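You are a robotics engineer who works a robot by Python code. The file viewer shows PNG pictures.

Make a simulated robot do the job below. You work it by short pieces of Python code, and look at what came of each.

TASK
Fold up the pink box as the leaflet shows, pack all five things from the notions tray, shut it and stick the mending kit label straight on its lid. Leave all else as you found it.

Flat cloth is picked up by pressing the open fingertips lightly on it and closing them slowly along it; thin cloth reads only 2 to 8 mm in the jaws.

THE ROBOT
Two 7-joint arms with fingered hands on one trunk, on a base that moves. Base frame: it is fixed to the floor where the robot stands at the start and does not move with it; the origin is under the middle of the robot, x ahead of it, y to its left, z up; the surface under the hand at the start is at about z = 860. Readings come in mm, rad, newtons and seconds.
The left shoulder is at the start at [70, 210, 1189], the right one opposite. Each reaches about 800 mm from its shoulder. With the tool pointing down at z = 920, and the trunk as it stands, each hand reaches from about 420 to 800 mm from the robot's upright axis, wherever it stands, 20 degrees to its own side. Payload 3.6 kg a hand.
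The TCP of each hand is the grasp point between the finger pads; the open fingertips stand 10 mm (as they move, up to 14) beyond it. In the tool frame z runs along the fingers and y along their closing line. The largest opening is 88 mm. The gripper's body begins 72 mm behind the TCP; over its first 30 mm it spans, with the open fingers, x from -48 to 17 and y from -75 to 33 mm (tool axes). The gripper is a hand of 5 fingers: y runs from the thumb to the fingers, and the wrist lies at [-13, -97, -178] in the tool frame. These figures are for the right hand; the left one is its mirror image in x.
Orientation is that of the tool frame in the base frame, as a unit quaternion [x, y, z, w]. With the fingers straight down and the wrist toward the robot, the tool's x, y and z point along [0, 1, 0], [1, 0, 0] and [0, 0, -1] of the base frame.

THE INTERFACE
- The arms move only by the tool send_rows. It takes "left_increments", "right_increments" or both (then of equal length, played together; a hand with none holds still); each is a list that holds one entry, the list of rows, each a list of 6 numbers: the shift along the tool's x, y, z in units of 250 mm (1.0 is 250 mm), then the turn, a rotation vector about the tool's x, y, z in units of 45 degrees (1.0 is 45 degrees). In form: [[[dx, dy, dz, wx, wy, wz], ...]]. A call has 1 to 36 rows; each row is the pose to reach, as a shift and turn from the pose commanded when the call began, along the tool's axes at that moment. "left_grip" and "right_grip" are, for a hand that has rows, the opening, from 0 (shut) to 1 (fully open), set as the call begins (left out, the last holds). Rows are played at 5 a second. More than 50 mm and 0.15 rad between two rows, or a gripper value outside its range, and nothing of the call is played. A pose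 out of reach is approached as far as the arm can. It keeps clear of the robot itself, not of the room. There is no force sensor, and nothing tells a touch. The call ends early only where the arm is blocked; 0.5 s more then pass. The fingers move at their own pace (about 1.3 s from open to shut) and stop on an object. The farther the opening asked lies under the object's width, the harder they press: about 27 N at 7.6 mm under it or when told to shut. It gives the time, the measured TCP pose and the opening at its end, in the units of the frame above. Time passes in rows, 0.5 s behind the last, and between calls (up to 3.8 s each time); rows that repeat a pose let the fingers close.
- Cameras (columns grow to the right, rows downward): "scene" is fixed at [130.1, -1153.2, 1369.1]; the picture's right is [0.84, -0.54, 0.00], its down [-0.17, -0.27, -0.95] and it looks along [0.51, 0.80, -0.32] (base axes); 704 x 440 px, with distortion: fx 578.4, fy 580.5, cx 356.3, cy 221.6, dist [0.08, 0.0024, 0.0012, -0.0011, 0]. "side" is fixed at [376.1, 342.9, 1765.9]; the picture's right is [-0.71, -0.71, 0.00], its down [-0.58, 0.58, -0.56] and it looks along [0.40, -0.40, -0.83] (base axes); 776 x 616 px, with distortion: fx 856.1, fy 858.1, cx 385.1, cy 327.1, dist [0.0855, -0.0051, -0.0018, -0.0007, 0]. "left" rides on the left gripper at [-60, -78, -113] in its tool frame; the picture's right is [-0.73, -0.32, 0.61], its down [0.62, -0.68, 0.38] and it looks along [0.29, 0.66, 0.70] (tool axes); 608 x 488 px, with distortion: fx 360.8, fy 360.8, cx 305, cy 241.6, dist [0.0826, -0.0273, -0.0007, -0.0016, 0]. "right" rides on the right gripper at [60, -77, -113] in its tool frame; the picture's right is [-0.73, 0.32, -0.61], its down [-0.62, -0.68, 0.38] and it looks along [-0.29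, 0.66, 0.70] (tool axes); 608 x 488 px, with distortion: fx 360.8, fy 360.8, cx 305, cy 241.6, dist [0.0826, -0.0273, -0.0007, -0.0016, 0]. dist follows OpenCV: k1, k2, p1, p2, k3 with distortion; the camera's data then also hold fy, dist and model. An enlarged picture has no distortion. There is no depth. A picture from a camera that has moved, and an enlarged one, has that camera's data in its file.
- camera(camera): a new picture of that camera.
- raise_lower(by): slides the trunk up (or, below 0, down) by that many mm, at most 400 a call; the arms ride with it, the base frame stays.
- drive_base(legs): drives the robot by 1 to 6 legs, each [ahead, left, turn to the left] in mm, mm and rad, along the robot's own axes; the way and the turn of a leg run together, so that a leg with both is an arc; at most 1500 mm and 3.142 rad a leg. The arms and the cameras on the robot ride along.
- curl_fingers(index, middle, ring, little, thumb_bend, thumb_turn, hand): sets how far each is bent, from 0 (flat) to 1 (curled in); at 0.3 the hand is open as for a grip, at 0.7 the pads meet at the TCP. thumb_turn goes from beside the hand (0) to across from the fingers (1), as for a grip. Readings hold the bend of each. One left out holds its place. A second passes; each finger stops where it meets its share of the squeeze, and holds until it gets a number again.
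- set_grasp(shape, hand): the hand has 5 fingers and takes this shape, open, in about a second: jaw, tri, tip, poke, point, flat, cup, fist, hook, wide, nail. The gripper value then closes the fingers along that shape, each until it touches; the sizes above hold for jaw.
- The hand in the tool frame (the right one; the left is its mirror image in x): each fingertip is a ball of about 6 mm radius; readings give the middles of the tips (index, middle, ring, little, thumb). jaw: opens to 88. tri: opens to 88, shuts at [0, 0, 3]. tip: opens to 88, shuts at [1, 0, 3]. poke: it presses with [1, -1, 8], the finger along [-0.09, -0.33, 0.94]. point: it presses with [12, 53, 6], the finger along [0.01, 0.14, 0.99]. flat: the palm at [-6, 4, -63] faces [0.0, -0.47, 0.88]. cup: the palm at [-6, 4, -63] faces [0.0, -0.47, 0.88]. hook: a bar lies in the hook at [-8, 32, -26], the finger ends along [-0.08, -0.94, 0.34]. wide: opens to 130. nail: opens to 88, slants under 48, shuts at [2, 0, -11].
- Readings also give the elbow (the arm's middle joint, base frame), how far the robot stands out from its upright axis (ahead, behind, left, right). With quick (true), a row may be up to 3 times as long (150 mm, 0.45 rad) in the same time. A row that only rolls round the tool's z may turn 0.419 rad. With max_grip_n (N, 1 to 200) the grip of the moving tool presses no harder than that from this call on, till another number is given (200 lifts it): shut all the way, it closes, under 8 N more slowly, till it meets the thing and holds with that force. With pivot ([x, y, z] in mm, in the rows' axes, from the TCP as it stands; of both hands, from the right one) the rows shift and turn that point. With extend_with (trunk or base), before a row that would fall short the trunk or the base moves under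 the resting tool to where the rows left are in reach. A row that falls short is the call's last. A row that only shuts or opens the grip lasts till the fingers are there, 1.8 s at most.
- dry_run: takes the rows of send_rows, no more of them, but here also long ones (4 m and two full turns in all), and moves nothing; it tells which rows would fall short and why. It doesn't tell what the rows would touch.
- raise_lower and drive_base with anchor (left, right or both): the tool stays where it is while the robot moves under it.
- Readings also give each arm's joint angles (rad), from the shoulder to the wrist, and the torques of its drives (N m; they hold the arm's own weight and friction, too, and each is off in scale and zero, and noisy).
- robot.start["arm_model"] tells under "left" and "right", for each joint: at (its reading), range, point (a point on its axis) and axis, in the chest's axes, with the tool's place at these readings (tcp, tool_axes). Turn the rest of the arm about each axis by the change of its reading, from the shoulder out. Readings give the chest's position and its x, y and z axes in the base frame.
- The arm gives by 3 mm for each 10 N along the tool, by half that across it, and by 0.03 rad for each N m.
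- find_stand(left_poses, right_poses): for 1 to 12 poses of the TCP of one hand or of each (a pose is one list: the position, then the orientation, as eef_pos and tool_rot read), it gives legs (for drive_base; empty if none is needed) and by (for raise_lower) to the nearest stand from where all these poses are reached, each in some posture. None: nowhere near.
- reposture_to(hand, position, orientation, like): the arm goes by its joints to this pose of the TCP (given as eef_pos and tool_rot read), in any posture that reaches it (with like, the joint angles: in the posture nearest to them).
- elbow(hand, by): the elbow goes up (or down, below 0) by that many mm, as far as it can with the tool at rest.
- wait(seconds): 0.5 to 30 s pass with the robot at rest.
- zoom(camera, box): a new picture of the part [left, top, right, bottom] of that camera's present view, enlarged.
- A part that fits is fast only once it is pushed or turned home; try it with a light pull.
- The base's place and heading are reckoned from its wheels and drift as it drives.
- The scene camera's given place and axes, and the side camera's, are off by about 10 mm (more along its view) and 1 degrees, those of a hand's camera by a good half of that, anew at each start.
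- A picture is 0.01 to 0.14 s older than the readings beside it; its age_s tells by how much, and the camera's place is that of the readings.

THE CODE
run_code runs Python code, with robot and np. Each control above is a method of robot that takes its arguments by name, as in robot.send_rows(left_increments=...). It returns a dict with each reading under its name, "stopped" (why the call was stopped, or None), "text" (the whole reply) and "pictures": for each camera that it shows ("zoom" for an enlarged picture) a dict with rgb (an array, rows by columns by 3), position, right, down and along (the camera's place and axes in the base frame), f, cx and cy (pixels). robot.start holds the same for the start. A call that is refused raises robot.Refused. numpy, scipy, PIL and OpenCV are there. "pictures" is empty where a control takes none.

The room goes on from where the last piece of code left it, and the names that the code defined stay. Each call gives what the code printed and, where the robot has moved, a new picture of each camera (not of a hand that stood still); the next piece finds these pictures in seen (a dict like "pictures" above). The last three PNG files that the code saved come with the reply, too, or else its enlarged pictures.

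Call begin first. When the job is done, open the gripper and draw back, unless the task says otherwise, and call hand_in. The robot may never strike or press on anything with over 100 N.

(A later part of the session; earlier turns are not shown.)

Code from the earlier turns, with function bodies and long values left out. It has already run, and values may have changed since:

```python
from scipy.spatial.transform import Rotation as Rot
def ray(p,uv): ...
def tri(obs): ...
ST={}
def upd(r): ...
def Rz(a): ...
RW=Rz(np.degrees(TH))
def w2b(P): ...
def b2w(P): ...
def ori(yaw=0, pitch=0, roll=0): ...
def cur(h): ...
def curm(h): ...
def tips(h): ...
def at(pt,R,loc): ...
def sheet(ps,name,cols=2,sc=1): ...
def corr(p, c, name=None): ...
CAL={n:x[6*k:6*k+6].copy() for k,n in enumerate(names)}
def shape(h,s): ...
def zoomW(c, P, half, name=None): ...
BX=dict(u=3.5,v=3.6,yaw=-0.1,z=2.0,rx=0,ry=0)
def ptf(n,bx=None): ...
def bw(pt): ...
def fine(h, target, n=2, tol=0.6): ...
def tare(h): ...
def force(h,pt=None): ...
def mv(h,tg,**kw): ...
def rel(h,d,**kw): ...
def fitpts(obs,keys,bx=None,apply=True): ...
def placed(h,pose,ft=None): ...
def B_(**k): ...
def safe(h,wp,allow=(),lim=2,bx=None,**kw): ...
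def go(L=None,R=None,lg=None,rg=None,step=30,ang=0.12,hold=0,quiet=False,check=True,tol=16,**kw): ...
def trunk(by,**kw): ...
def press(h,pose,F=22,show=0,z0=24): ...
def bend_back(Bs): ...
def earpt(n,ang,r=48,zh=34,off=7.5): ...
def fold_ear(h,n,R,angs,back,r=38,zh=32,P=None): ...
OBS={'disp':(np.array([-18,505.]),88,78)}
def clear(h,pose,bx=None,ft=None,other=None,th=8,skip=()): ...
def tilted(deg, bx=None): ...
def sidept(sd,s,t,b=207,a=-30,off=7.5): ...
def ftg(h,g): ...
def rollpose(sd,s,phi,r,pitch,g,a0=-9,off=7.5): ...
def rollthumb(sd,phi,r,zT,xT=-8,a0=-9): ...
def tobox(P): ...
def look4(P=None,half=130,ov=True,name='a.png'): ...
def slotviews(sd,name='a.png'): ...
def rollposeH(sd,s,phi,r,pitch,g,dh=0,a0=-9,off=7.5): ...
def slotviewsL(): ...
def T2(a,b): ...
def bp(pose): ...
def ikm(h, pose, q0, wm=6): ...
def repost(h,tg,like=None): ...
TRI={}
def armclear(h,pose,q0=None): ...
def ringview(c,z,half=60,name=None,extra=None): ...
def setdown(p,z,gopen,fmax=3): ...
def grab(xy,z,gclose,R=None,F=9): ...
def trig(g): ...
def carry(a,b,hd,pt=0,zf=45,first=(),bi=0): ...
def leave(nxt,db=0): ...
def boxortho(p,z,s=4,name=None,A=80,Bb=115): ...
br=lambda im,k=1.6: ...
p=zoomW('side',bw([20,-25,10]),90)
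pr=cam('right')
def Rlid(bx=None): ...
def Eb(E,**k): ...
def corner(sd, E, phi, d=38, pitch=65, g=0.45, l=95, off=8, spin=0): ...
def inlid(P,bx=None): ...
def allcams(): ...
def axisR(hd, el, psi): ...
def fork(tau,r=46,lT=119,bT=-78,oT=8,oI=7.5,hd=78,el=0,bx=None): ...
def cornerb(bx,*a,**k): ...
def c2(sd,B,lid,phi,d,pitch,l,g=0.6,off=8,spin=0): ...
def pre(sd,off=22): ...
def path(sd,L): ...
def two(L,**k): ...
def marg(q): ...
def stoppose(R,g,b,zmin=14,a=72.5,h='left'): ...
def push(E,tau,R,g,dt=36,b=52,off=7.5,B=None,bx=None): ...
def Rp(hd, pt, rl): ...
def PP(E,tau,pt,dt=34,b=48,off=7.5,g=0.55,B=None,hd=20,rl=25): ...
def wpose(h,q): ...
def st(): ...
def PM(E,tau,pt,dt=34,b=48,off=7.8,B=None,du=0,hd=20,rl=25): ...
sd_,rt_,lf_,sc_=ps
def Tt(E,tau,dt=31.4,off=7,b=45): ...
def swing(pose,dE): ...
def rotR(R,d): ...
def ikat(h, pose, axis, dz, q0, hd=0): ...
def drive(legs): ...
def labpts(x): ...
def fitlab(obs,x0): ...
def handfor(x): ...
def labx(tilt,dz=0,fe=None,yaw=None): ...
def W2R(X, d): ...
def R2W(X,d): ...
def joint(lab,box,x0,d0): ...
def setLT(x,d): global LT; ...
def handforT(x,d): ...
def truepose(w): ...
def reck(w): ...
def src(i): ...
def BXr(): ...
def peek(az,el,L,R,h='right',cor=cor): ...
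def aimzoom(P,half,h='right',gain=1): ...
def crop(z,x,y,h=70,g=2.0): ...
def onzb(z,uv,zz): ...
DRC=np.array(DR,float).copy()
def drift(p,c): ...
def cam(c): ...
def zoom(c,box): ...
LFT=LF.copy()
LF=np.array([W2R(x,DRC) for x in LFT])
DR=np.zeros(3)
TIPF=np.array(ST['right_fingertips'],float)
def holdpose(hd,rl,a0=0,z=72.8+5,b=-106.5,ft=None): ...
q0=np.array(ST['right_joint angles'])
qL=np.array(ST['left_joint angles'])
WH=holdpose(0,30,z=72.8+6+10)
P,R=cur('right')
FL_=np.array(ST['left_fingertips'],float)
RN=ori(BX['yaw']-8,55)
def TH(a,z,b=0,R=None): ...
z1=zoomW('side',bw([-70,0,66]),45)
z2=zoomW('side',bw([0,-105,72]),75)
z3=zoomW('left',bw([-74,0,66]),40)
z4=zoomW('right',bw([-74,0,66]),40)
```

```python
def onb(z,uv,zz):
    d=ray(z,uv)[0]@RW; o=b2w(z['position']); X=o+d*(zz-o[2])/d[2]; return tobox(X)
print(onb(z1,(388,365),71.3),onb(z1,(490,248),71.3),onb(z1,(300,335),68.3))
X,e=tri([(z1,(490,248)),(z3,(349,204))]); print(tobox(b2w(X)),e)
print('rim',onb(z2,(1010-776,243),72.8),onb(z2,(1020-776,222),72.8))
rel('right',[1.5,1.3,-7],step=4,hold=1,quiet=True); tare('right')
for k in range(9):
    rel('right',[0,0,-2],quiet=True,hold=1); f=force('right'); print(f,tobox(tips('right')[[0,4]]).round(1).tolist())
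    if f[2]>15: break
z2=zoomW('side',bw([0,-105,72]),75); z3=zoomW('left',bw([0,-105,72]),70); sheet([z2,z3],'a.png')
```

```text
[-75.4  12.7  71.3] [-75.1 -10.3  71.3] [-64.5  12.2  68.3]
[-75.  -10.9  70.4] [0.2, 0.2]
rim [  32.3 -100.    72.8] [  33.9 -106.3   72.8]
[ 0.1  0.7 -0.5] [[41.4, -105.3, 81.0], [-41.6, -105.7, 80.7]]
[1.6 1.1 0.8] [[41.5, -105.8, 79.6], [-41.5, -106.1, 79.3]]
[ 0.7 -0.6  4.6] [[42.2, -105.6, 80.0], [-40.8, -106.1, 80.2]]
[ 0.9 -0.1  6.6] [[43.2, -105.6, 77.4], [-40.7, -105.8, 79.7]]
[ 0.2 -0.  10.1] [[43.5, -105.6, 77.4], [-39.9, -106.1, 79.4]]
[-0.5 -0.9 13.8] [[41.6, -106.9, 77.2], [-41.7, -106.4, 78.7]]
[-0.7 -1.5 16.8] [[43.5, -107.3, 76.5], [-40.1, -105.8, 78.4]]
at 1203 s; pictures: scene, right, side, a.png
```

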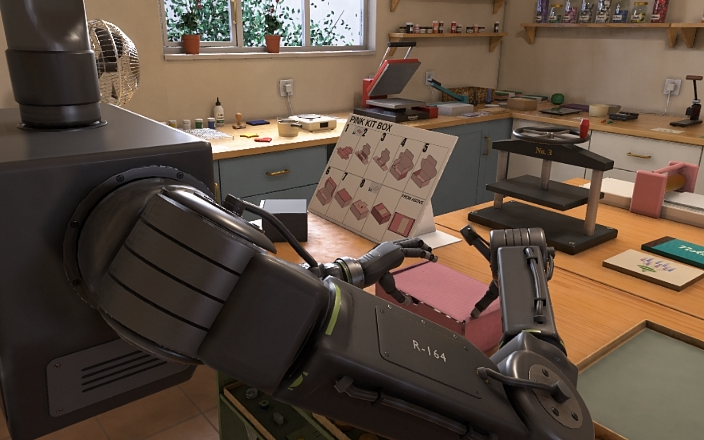

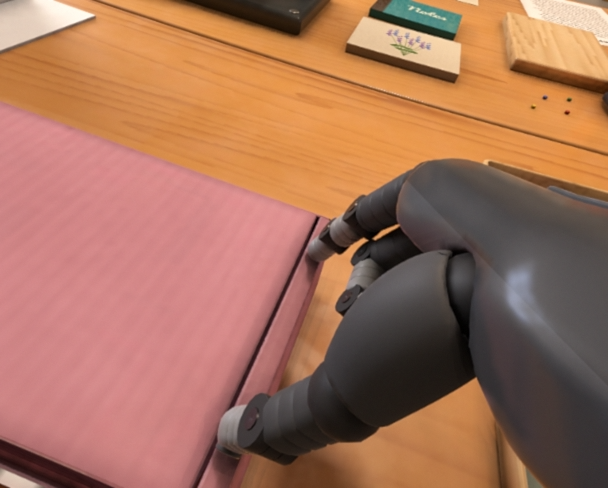

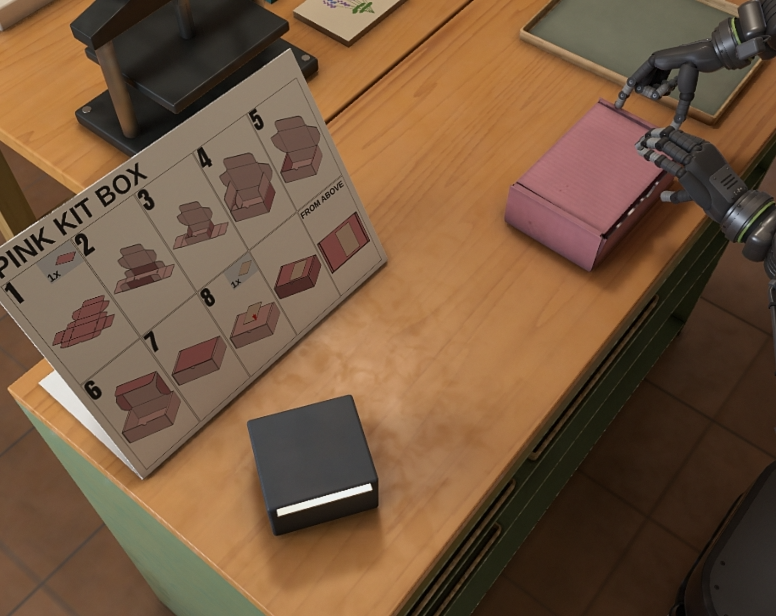

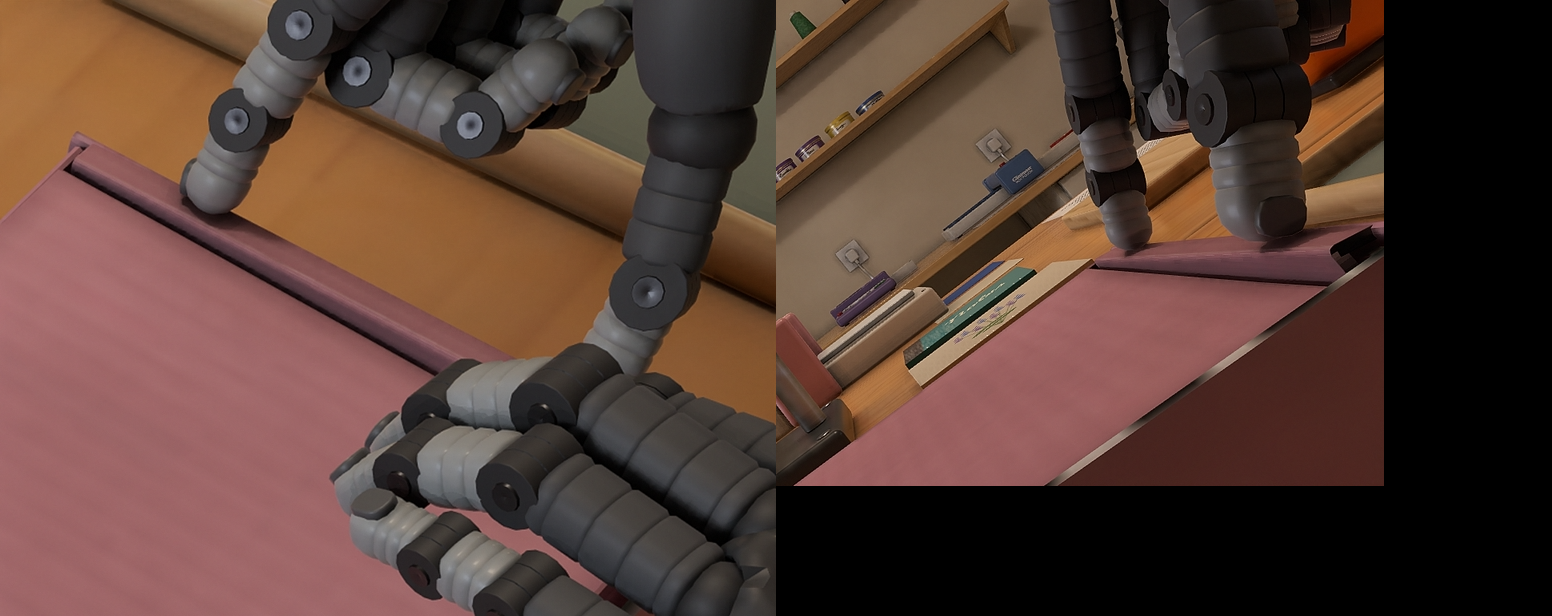

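```python
def TG(a,z,b=0.5): return TH(a,z,b)
go(L=[TG(-88,68.5)],step=5,hold=1,quiet=True)
e=bw([-88,0.5,0])+[0,0,68.5]-tips('left')[4]; rel('left',e,quiet=True,hold=2); print(tobox(tips('left')[4]))
ea=Rz(BX['yaw'])@[1,0,0]
tare('left')
for k in range(11):
    rel('left',ea*2,quiet=True,hold=1); f=force('left'); print(f,tobox(tips('left')[4]))
    if f[0]<-5: break
def nv():
    z1=zoomW('side',bw([-70,0,70]),50); z3=zoomW('left',bw([-74,0,70]),40); return [z1,z3]
sheet(nv(),'a.png')
```

```text
[-88.9   1.7  67.4]
[ 0.5 -0.5 -0.4] [-87.5   0.3  68. ]
[ 0.5 -0.2 -0.1] [-84.9   0.3  67.8]
[ 0.5 -0.4 -0.3] [-83.3   2.2  68.2]
[-0.4  0.2 -0.2] [-81.5  -0.   68.3]
[ 1.8 -1.  -0.3] [-78.9   0.9  66.7]
[-2.9  1.3  0.1] [-77.8   0.3  66.6]
[-2.3  0.3 -0.1] [-76.6   0.4  67.2]
[-3.   0.2  1.2] [-75.6   1.7  66.3]
[-3.  -1.   1.5] [-74.9   0.3  67.7]
[-4.7  0.1  1.2] [-72.7   1.3  67.4]
[-3.4  0.2 -0.1] [-68.2   3.2  68.8]
at 1216 s; pictures: scene, right, left, side, a.png
```

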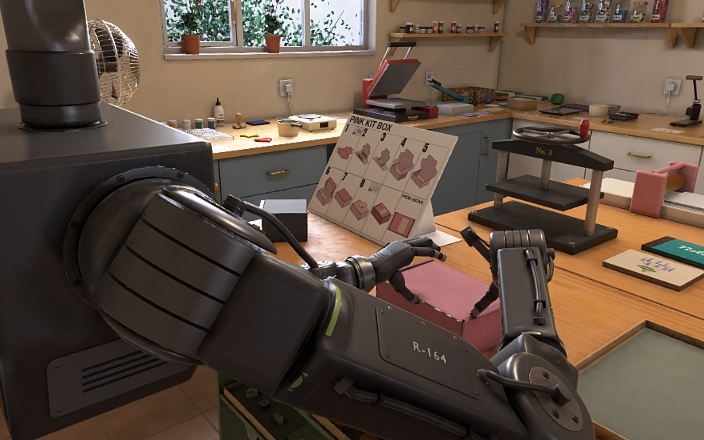

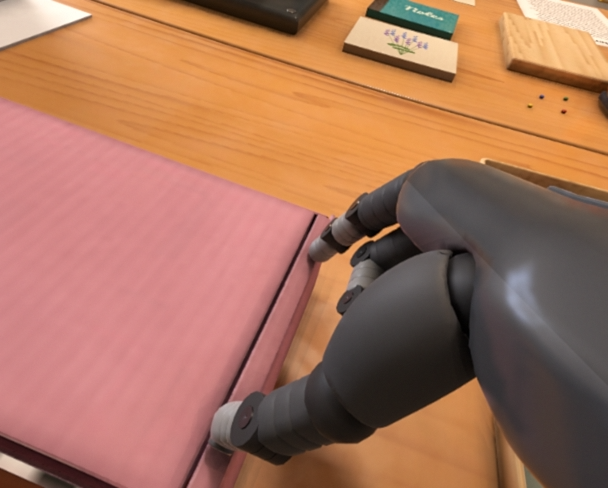

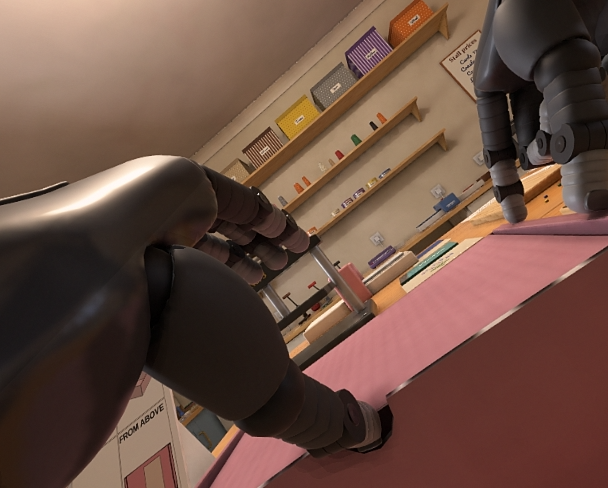

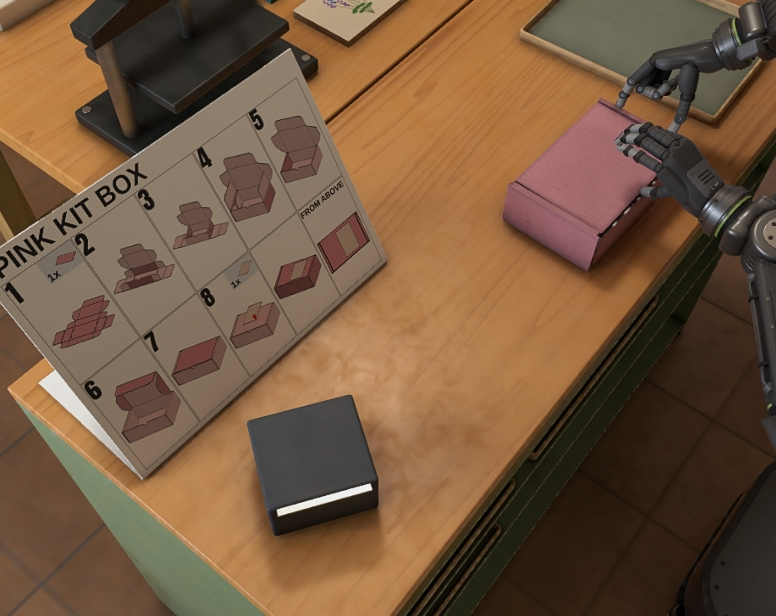

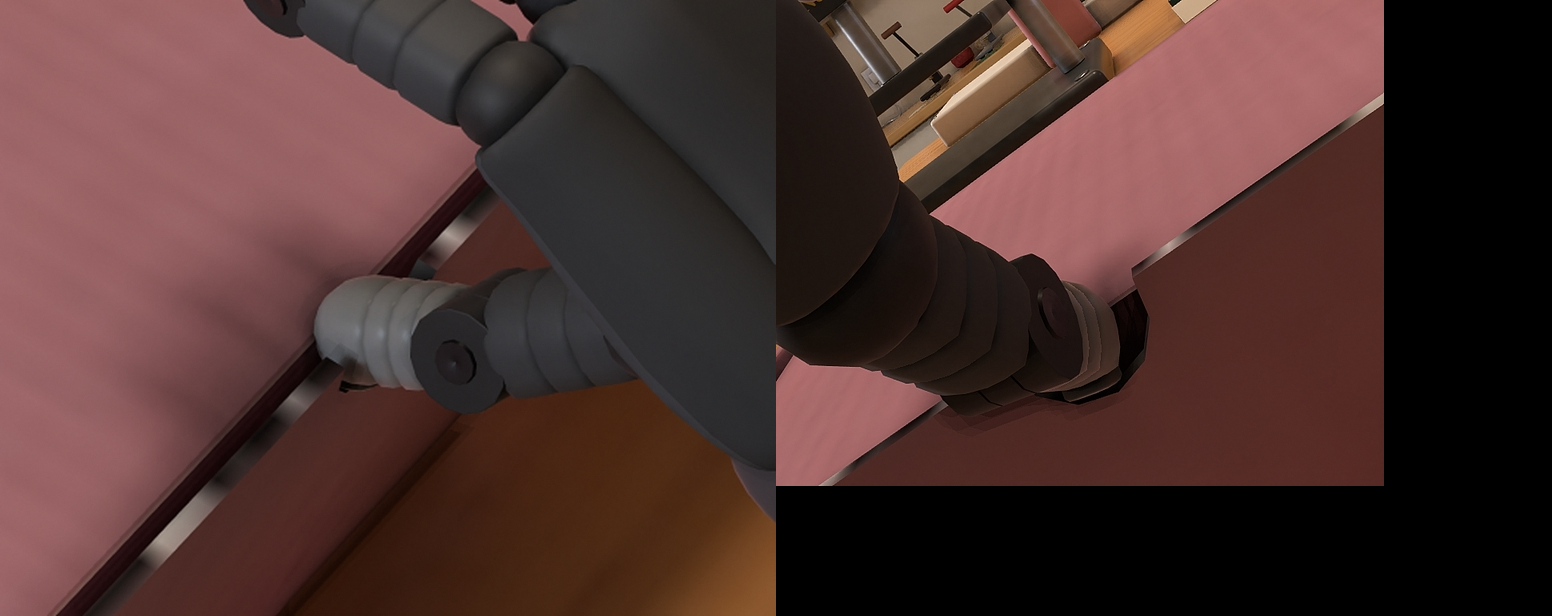

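```python
for k in range(4):
    rel('left',ea*0.5+[0,0,3],quiet=True,hold=1); f=force('left'); print(f,tobox(tips('left')[4]),force('right'))
sheet(nv(),'a.png')
```

```text
[-3.2  0.4 -0.5] [-66.5   1.6  70.7] [ 0.8 -2.6 13. ]
[-1.9  0.9  0.3] [-66.7   3.7  72.1] [ 0.7 -2.3 13.2]
[-1.4  0.  -0.8] [-66.4   2.5  74.3] [ 0.3 -2.4 13.5]
[-2.6  1.2 -0.5] [-65.3   2.3  78.4] [ 0.3 -2.5 13.2]
at 1219 s; pictures: scene, left, side, a.png
```

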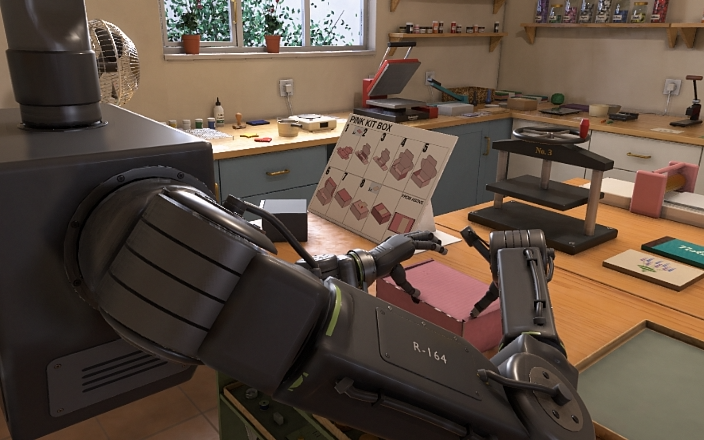

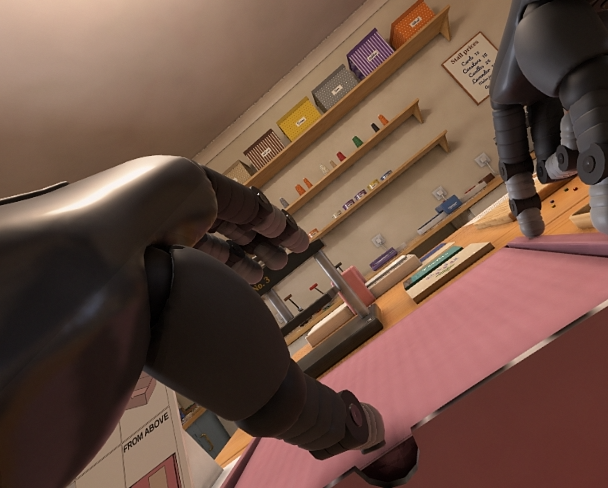

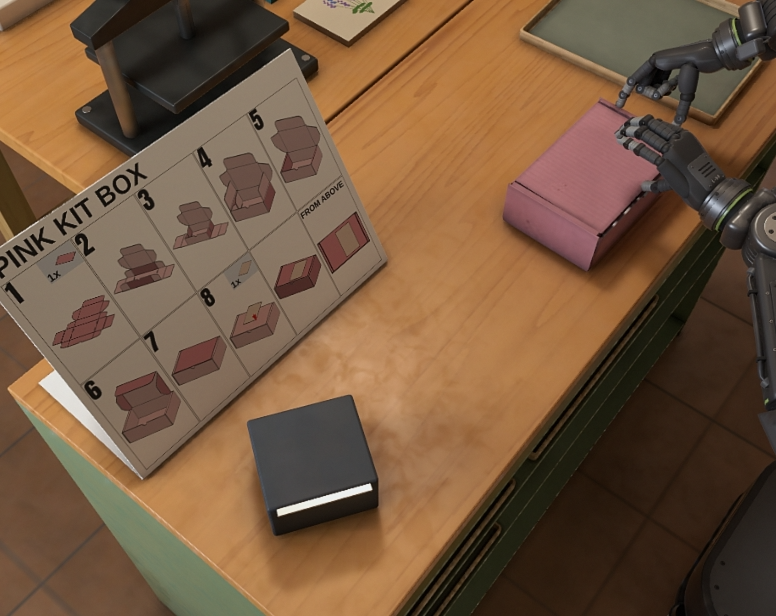

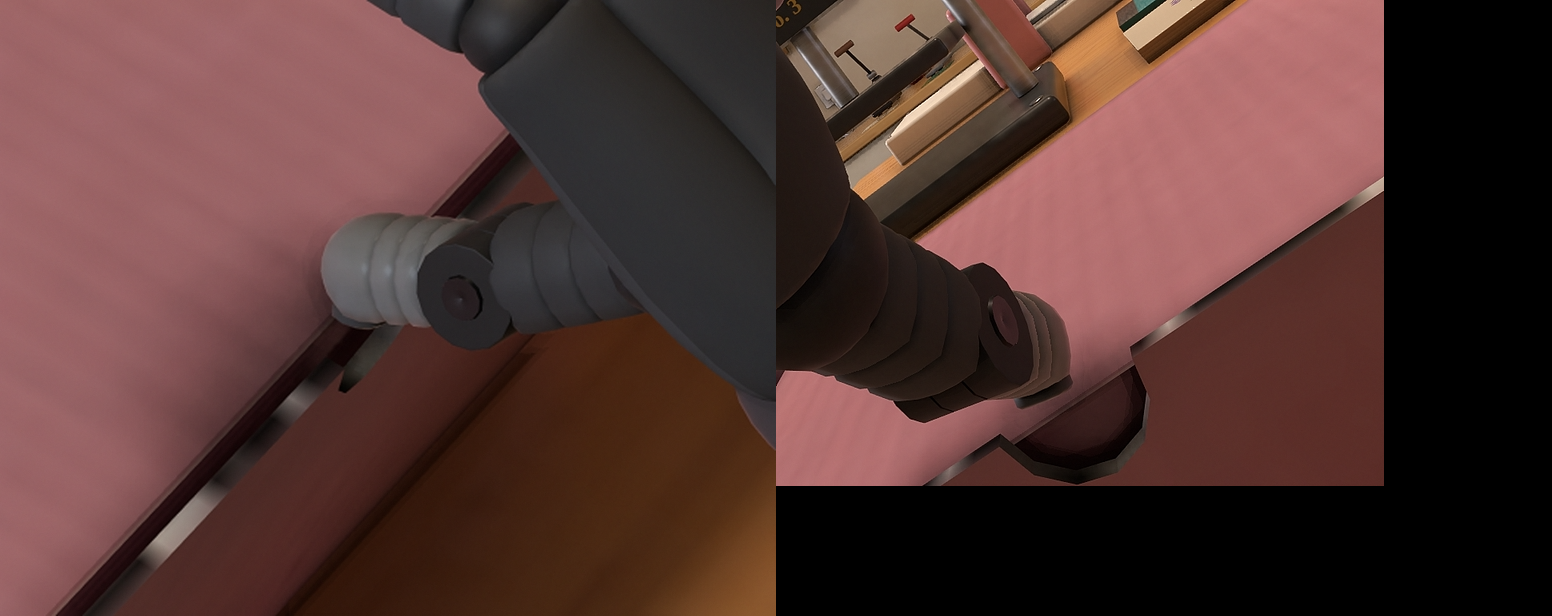

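```python
rel('left',-ea*8+[0,0,6],quiet=True); rel('left',-ea*40+[0,0,0],step=10,hold=1)
ps=[zoomW('side',bw([0,0,60]),150),zoomW('side',bw([-70,0,70]),40),zoomW('left',bw([-70,0,66]),30),cam('right')]
sheet(ps,'a.png')
```

```text
left P [-131.3  -75.3  122.1] err [-0.9  1.8  0.6] rerr [-0.1  0.1  0.4] w 70.9 q [0.32, 0.51, -0.84, 2.07, 2.37, 0.87, -1.91] elb [-488.8  205.8   88. ]
at 1220 s; pictures: scene, left, side, a.png
```

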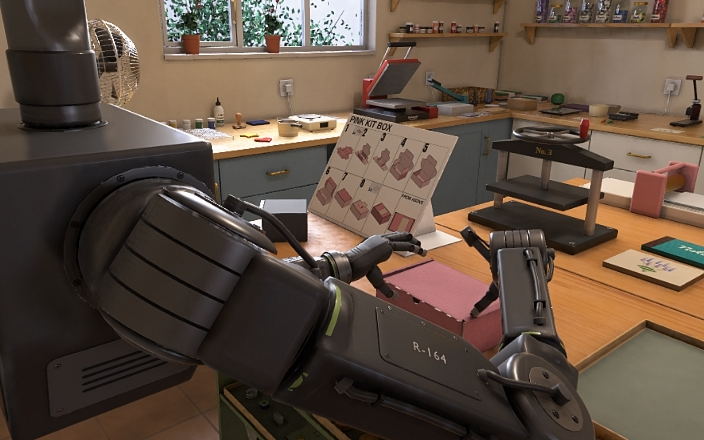

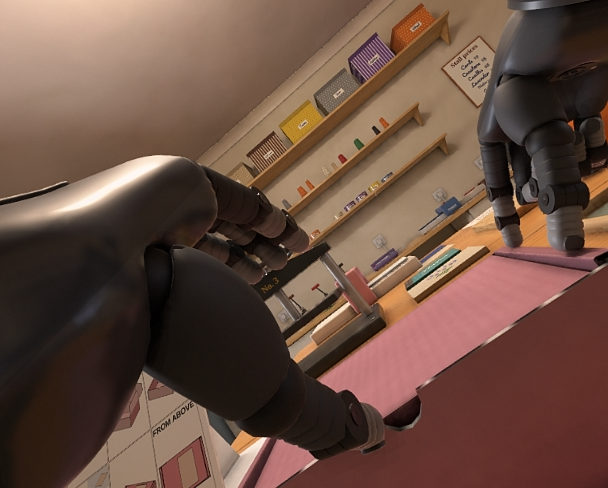

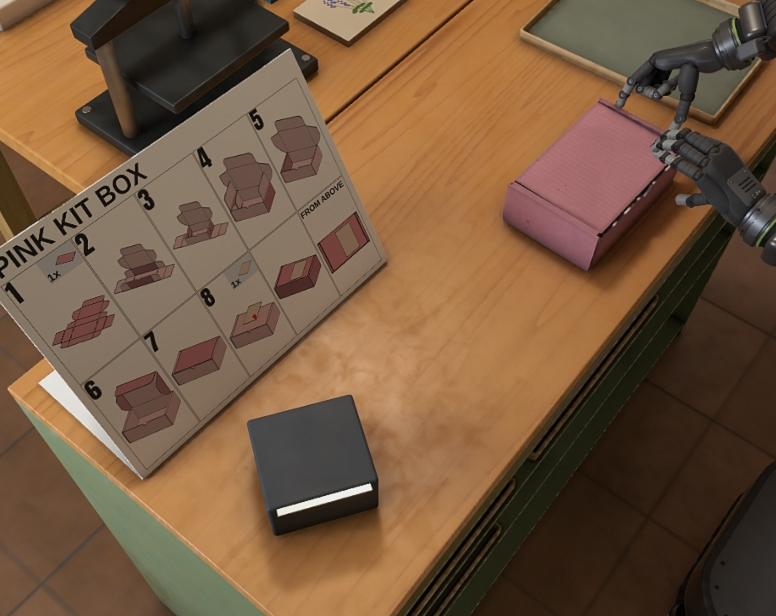

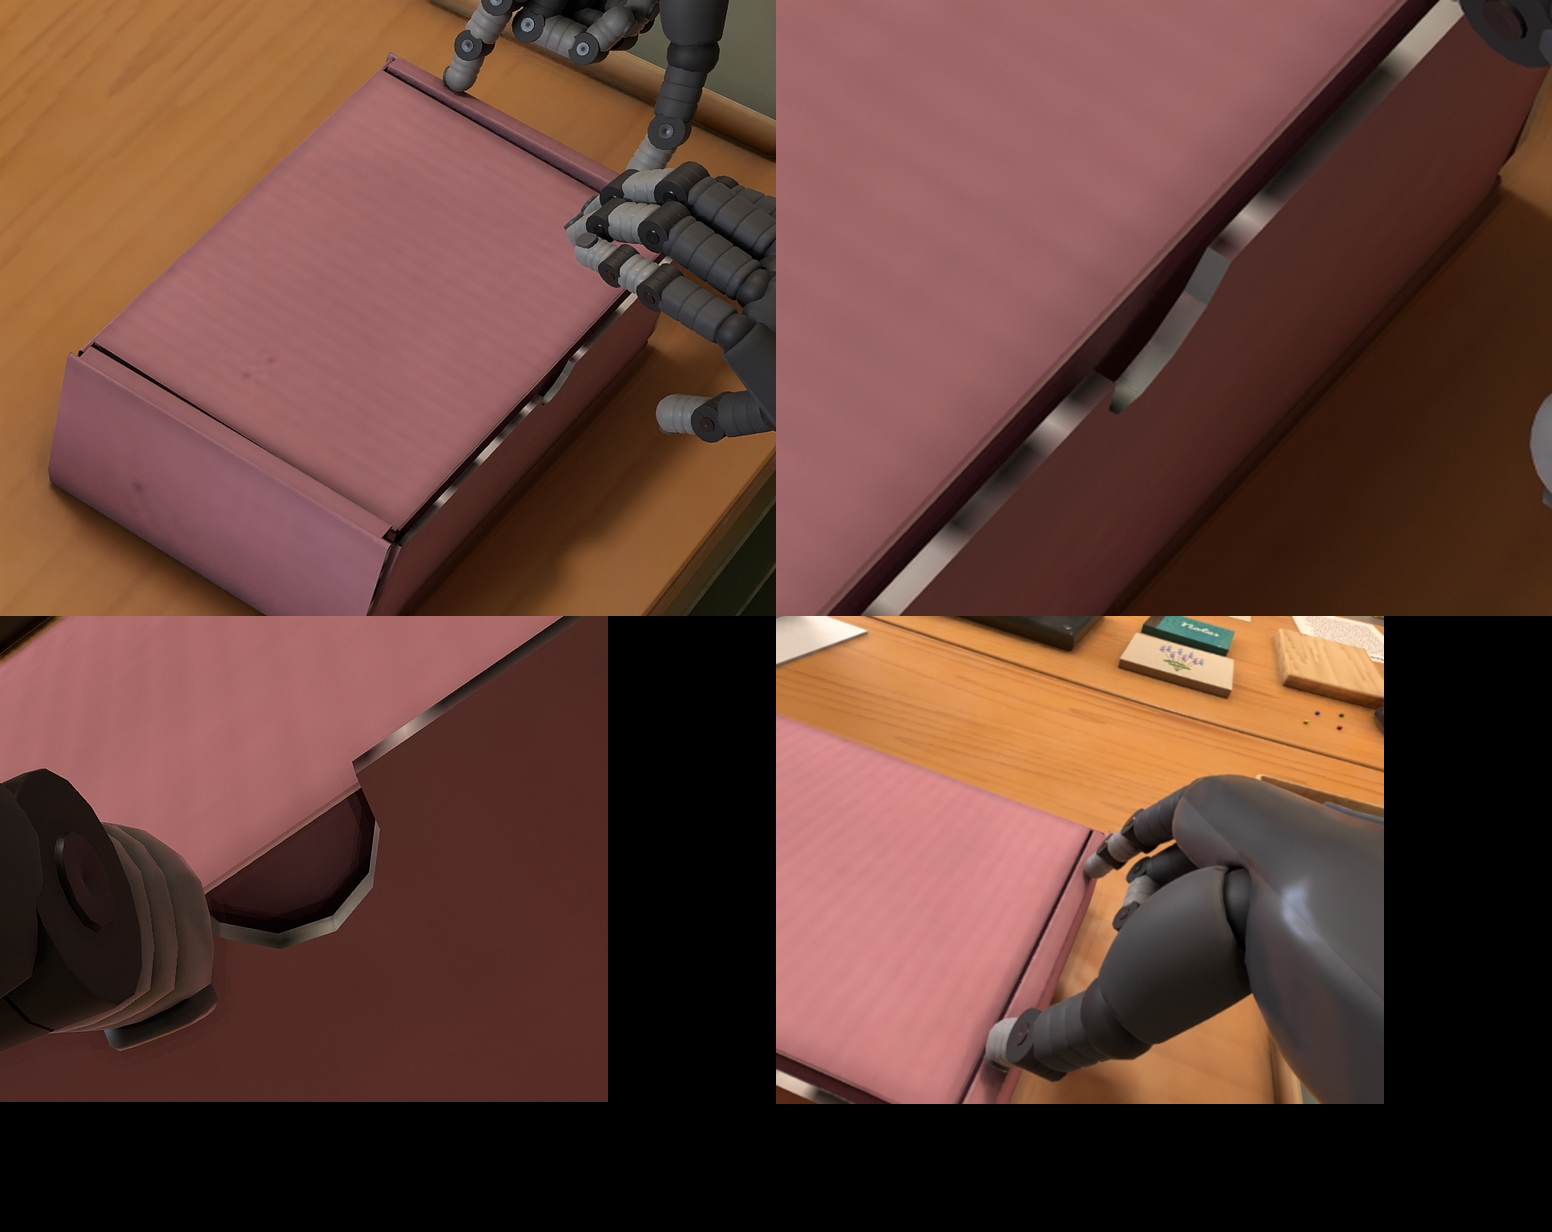

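```python
sd_,sz,lz,rt_=ps
obs=[(sd_,'sL',(71,177.5),(72,354)),(sd_,'sL',(-71,177.5),(389,544)),(sd_,'sR',(71,-177.5),(392,57)),(sd_,'sL',(71,108),(52,478)),
(sd_,'lid',(139.5,97,-1),(97,343)),(sd_,'lid',(275,97,-1),(398,526)),(sd_,'lid',(139.5,-97,-1),(383,71)),
(sz,'F',(-139,11,-1.5),(1112-776,380)),(sz,'F',(-139,-11,-1.5),(1231-776,260)),(lz,'F',(-139,-11,-1.5),(355,769-616))]
fitpts(obs,['u','v','yaw','F','B','lid'])
print(onb(sz,(1112-776,380),71.3),onb(sz,(1231-776,260),71.3),onb(sz,(1100-776,322),68.3))
for uv in ((280,947-616),(335,931-616),(374,885-616),(220,937-616)):
    R,t=ptf('F',BX); d=ray(lz,uv)[0]@RW; o=b2w(lz['position']); n=R[:,2]; k=((t-1.5*n-o)@n)/(d@n); print('notch',tobox(o+k*d))
shape('left','poke'); PKL=np.array(ST['left_fingertips'],float)
for pt in (70,80,90):
    R=ori(BX['yaw']-8,pt); wl=at(bw([-72,0,0])+[0,0,66.7],R,PKL[0]); q,e=ikm('left',wl,np.array(ST['left_joint angles']))
    print(pt,np.round(q,2),round(e,1),round(marg(q),2),clear('left',wl,other=placed('right',curm('right')),th=25))
```

```text
{'u': -36.6, 'v': -78.1, 'yaw': -2.9, 'F': 88.1, 'B': 91.3, 'lid': 89.9} res mm [0.8, 2.0, 1.7, 0.9, 1.6, 1.1, 0.7, 0.3, 0.3, 1.3]
[-73.5  11.1  71.3] [-74.  -10.8  71.3] [-67.5   2.3  68.3]
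notch [-73.3   4.7  60.8]
notch [-73.2  -0.6  59.1]
notch [-73.3  -6.5  60.7]
notch [-73.4   8.9  64.6]
left poke [0.66, 0.91, 0.92, 0.91, 1.0, 0.94] [[-1.0, 6.7, 4.6], [7.9, -2.0, -36.7], [20.8, -5.1, -43.3], [32.6, -7.9, -45.7], [-8.2, 1.7, -31.8]] 0.0
70 [ 0.2  0.4 -0.8  1.7  1.5  0.7 -1.1] 0.0 0.75 ['idx-F -2', 'mid-F 18', 'ring-F 23', 'idx-lid -3', 'mid-lid 22', 'idx-tuck -3', 'mid-tuck 22']
80 [ 0.2  0.4 -0.8  1.5  1.1  0.8 -0.8] 0.0 0.59 ['idx-F -2', 'mid-F 18', 'ring-F 24', 'idx-lid -3', 'mid-lid 23', 'idx-tuck -3', 'mid-tuck 23', 'thumb-table 21']
90 [ 0.2  0.3 -0.8  1.3  0.8  1.  -0.6] 0.0 0.44 ['idx-F -2', 'mid-F 19', 'ring-F 24', 'idx-lid -3', 'mid-lid 23', 'idx-tuck -3', 'mid-tuck 23', 'thumb-table 9']
at 1222 s; pictures: scene, left, side
```

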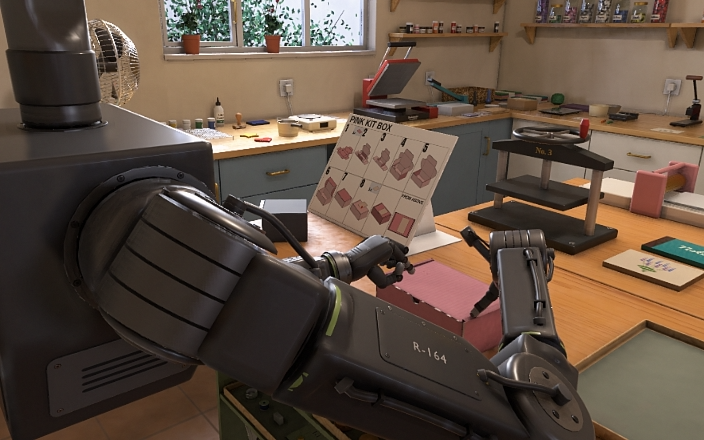

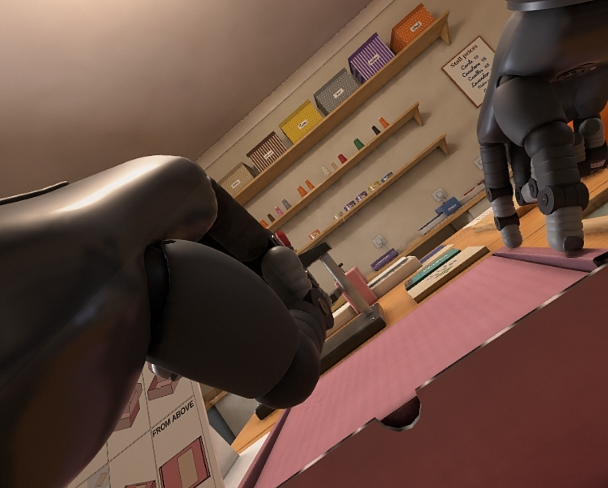

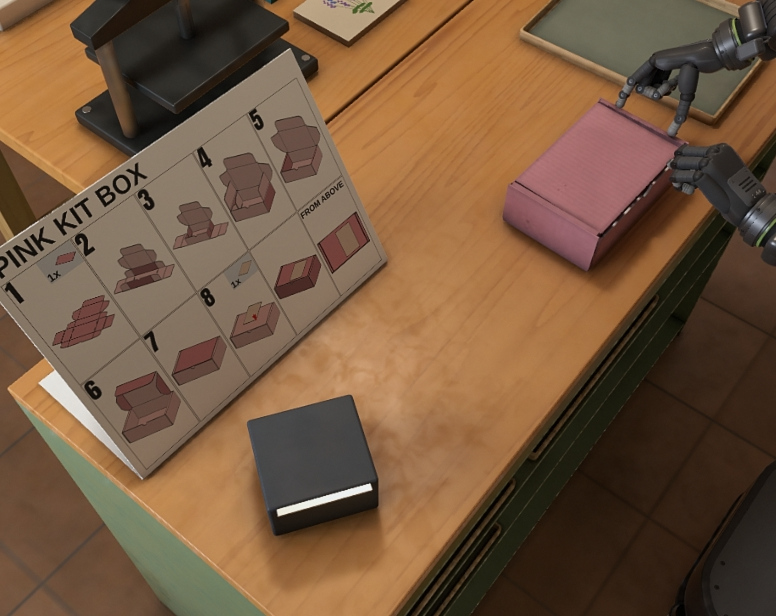

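```python
ea=Rz(BX['yaw'])@[1,0,0]
RI=ori(BX['yaw']-10,78)
upd(robot.wait(seconds=1.0)); PKL=np.array(ST['left_fingertips'],float); print(PKL[0])
def IX(a,z,b=0,R=None): return at(bw([a,b,0])+[0,0,z],RI if R is None else R,PKL[0])
safe('left',[IX(-105,85),IX(-88,66)],step=12,hold=2)
for k in range(2):
    e=bw([-86,0,0])+[0,0,66]-(curm('left')[0]+curm('left')[1]@PKL[0]); rel('left',e,quiet=True,hold=1)
print(tobox(tips('left')[0]))
rel('right',[0,0,-2],quiet=True,hold=1); print(force('right'),tobox(tips('right')[[0,4]]))
sheet(nv()+[zoomW('scene',bw([-74,0,70]),45)],'a.png')
```

```text
[-1.9  0.7  2.5]
left P [-130.1  -71.2   64.5] err [-3.5 -0.  -0.9] rerr [ 0.2 -0.1  0.1] w 0.0 q [0.25, 0.46, -0.92, 1.63, 1.28, 0.85, -0.9] elb [-511.   188.9   69.5]
[-84.8   0.3  65. ]
[ 0.9 -4.2 17.1] [[  40.8 -109.6   77.1]
 [ -42.5 -105.8   79.8]]
at 1226 s; pictures: scene, left, side, a.png
```

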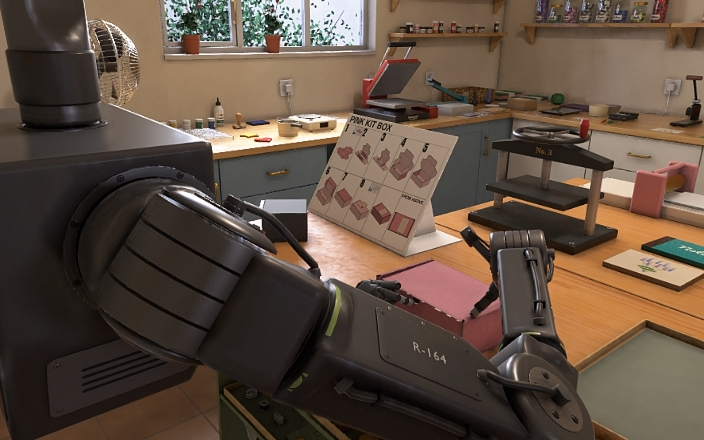

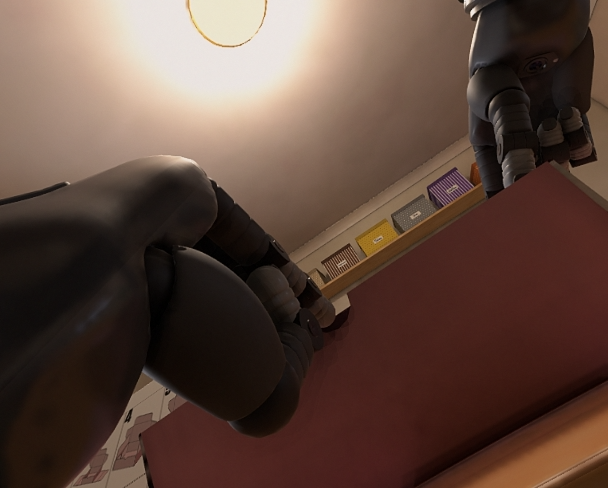

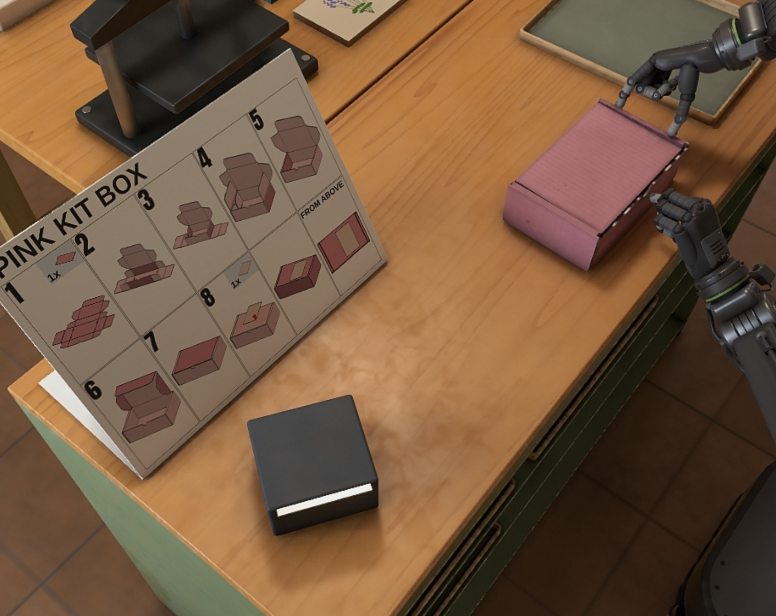

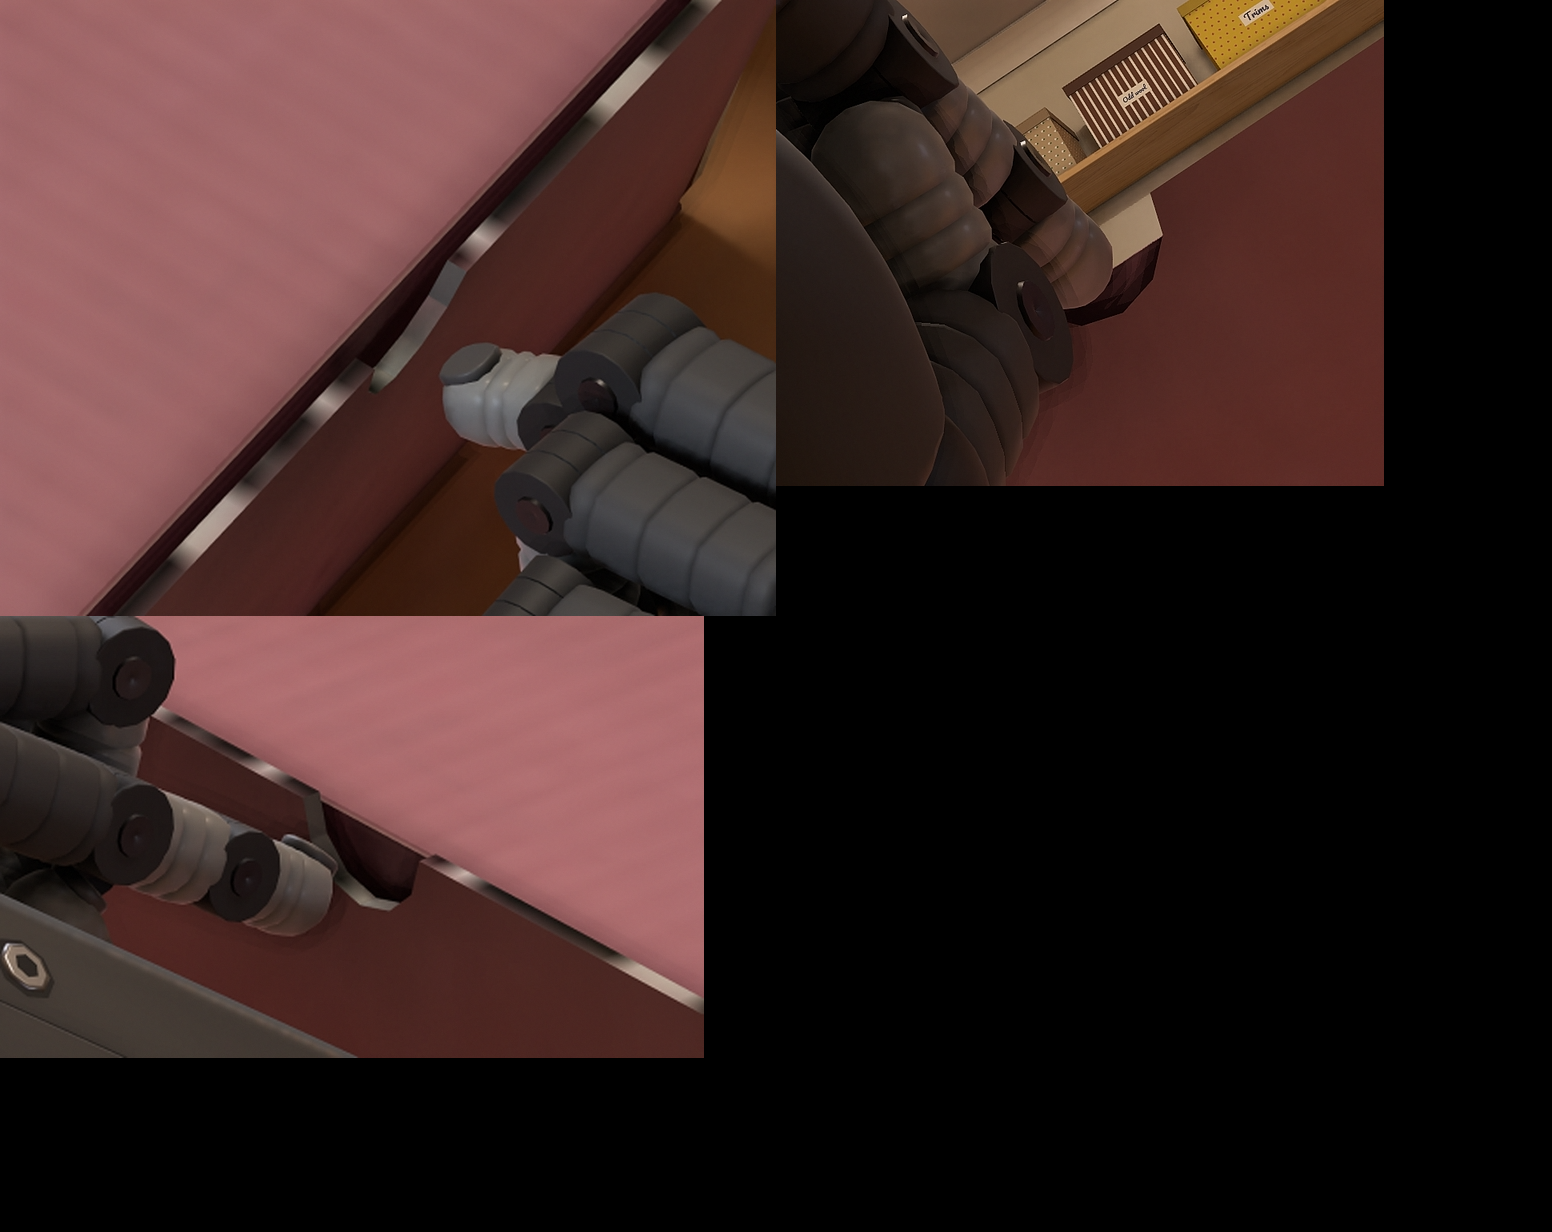

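```python
rel('right',[0,0,18],step=5,quiet=True,hold=1)
WH=holdpose(0,22,z=72.8+6+5,b=-104.5)
mv('right',WH,step=6,hold=1,quiet=True); fine('right',WH); tare('right')
for k in range(10):
    rel('right',[0,0,-2.2],quiet=True,hold=1); f=force('right')
    if f[2]>18: break
print(f,tobox(tips('right')[[0,4]]).round(1).tolist())
z2=zoomW('side',bw([0,-105,72]),75); z3=zoomW('right',bw([0,-105,72]),70); sheet([z2,z3],'a.png')
```

```text
[-1.4 -3.9 19.1] [[42.9, -104.4, 78.5], [-41.7, -104.8, 79.4]]
at 1235 s; pictures: scene, right, side, a.png
```

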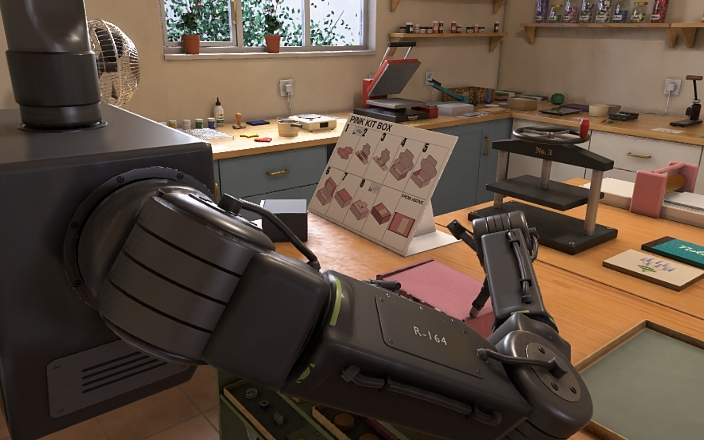

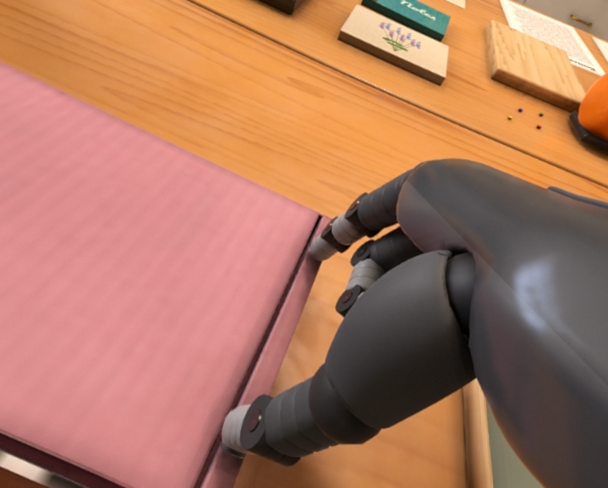

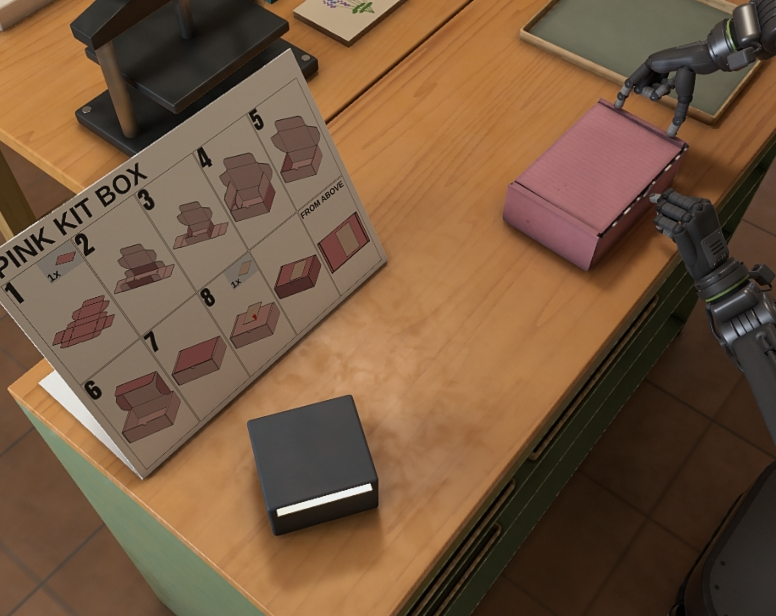

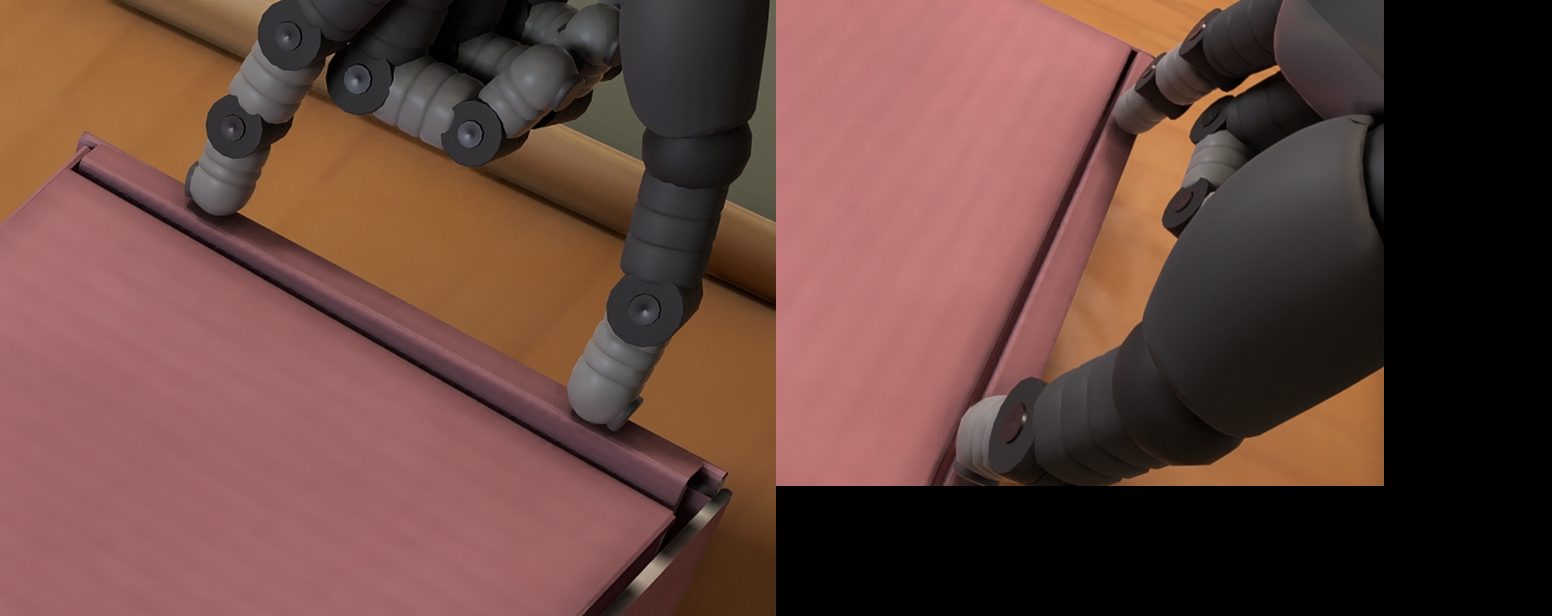

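```python
rel('right',[0,0,16],step=5,quiet=True,hold=1)
w=holdpose(0,22,z=72.8+6+5,b=-106.6); c=w[0]+w[1]@((TIPF[0]+TIPF[4])/2); WH=at(c,Rz(1.2)@w[1],(TIPF[0]+TIPF[4])/2)
mv('right',WH,step=6,hold=1,quiet=True); fine('right',WH); tare('right')
for k in range(10):
    rel('right',[0,0,-2.2],quiet=True,hold=1); f=force('right')
    if f[2]>17: break
print(f,tobox(tips('right')[[0,4]]).round(1).tolist())
rel('left',ea*6+[0,0,0.5],step=3,quiet=True,hold=1); tare('left')
for k in range(9):
    rel('left',ea*1.7,quiet=True,hold=1); f=force('left'); print(f,tobox(tips('left')[0]))
    if f[0]<-5.5: break
ps=nv()+[zoomW('side',bw([0,-105,72]),75),cam('right')]; sheet(ps,'a.png')
```

```text
[-0.6 -4.7 18. ] [[42.0, -108.8, 78.0], [-42.2, -110.3, 78.0]]
[ 1.1 -0.1 -0.2] [-78.1  -0.3  67.4]
[ 0.4 -0.7 -0.1] [-76.3   0.4  66.3]
[-0.   0.3 -0.1] [-76.   -0.3  66.8]
[ 1.1 -0.9 -0.2] [-74.4   0.5  67.3]
[ 0.3 -0.6  0.5] [-72.2   1.5  67.9]
[-3.1  1.   1.4] [-70.2   2.1  65.6]
[-3.3  2.2  2.5] [-70.3   1.   66.3]
[-4.8  1.8  2.7] [-69.5   1.   66.9]
[-3.2  2.3  0.2] [-67.1   0.7  66.9]
at 1252 s; pictures: scene, right, left, side, a.png
```

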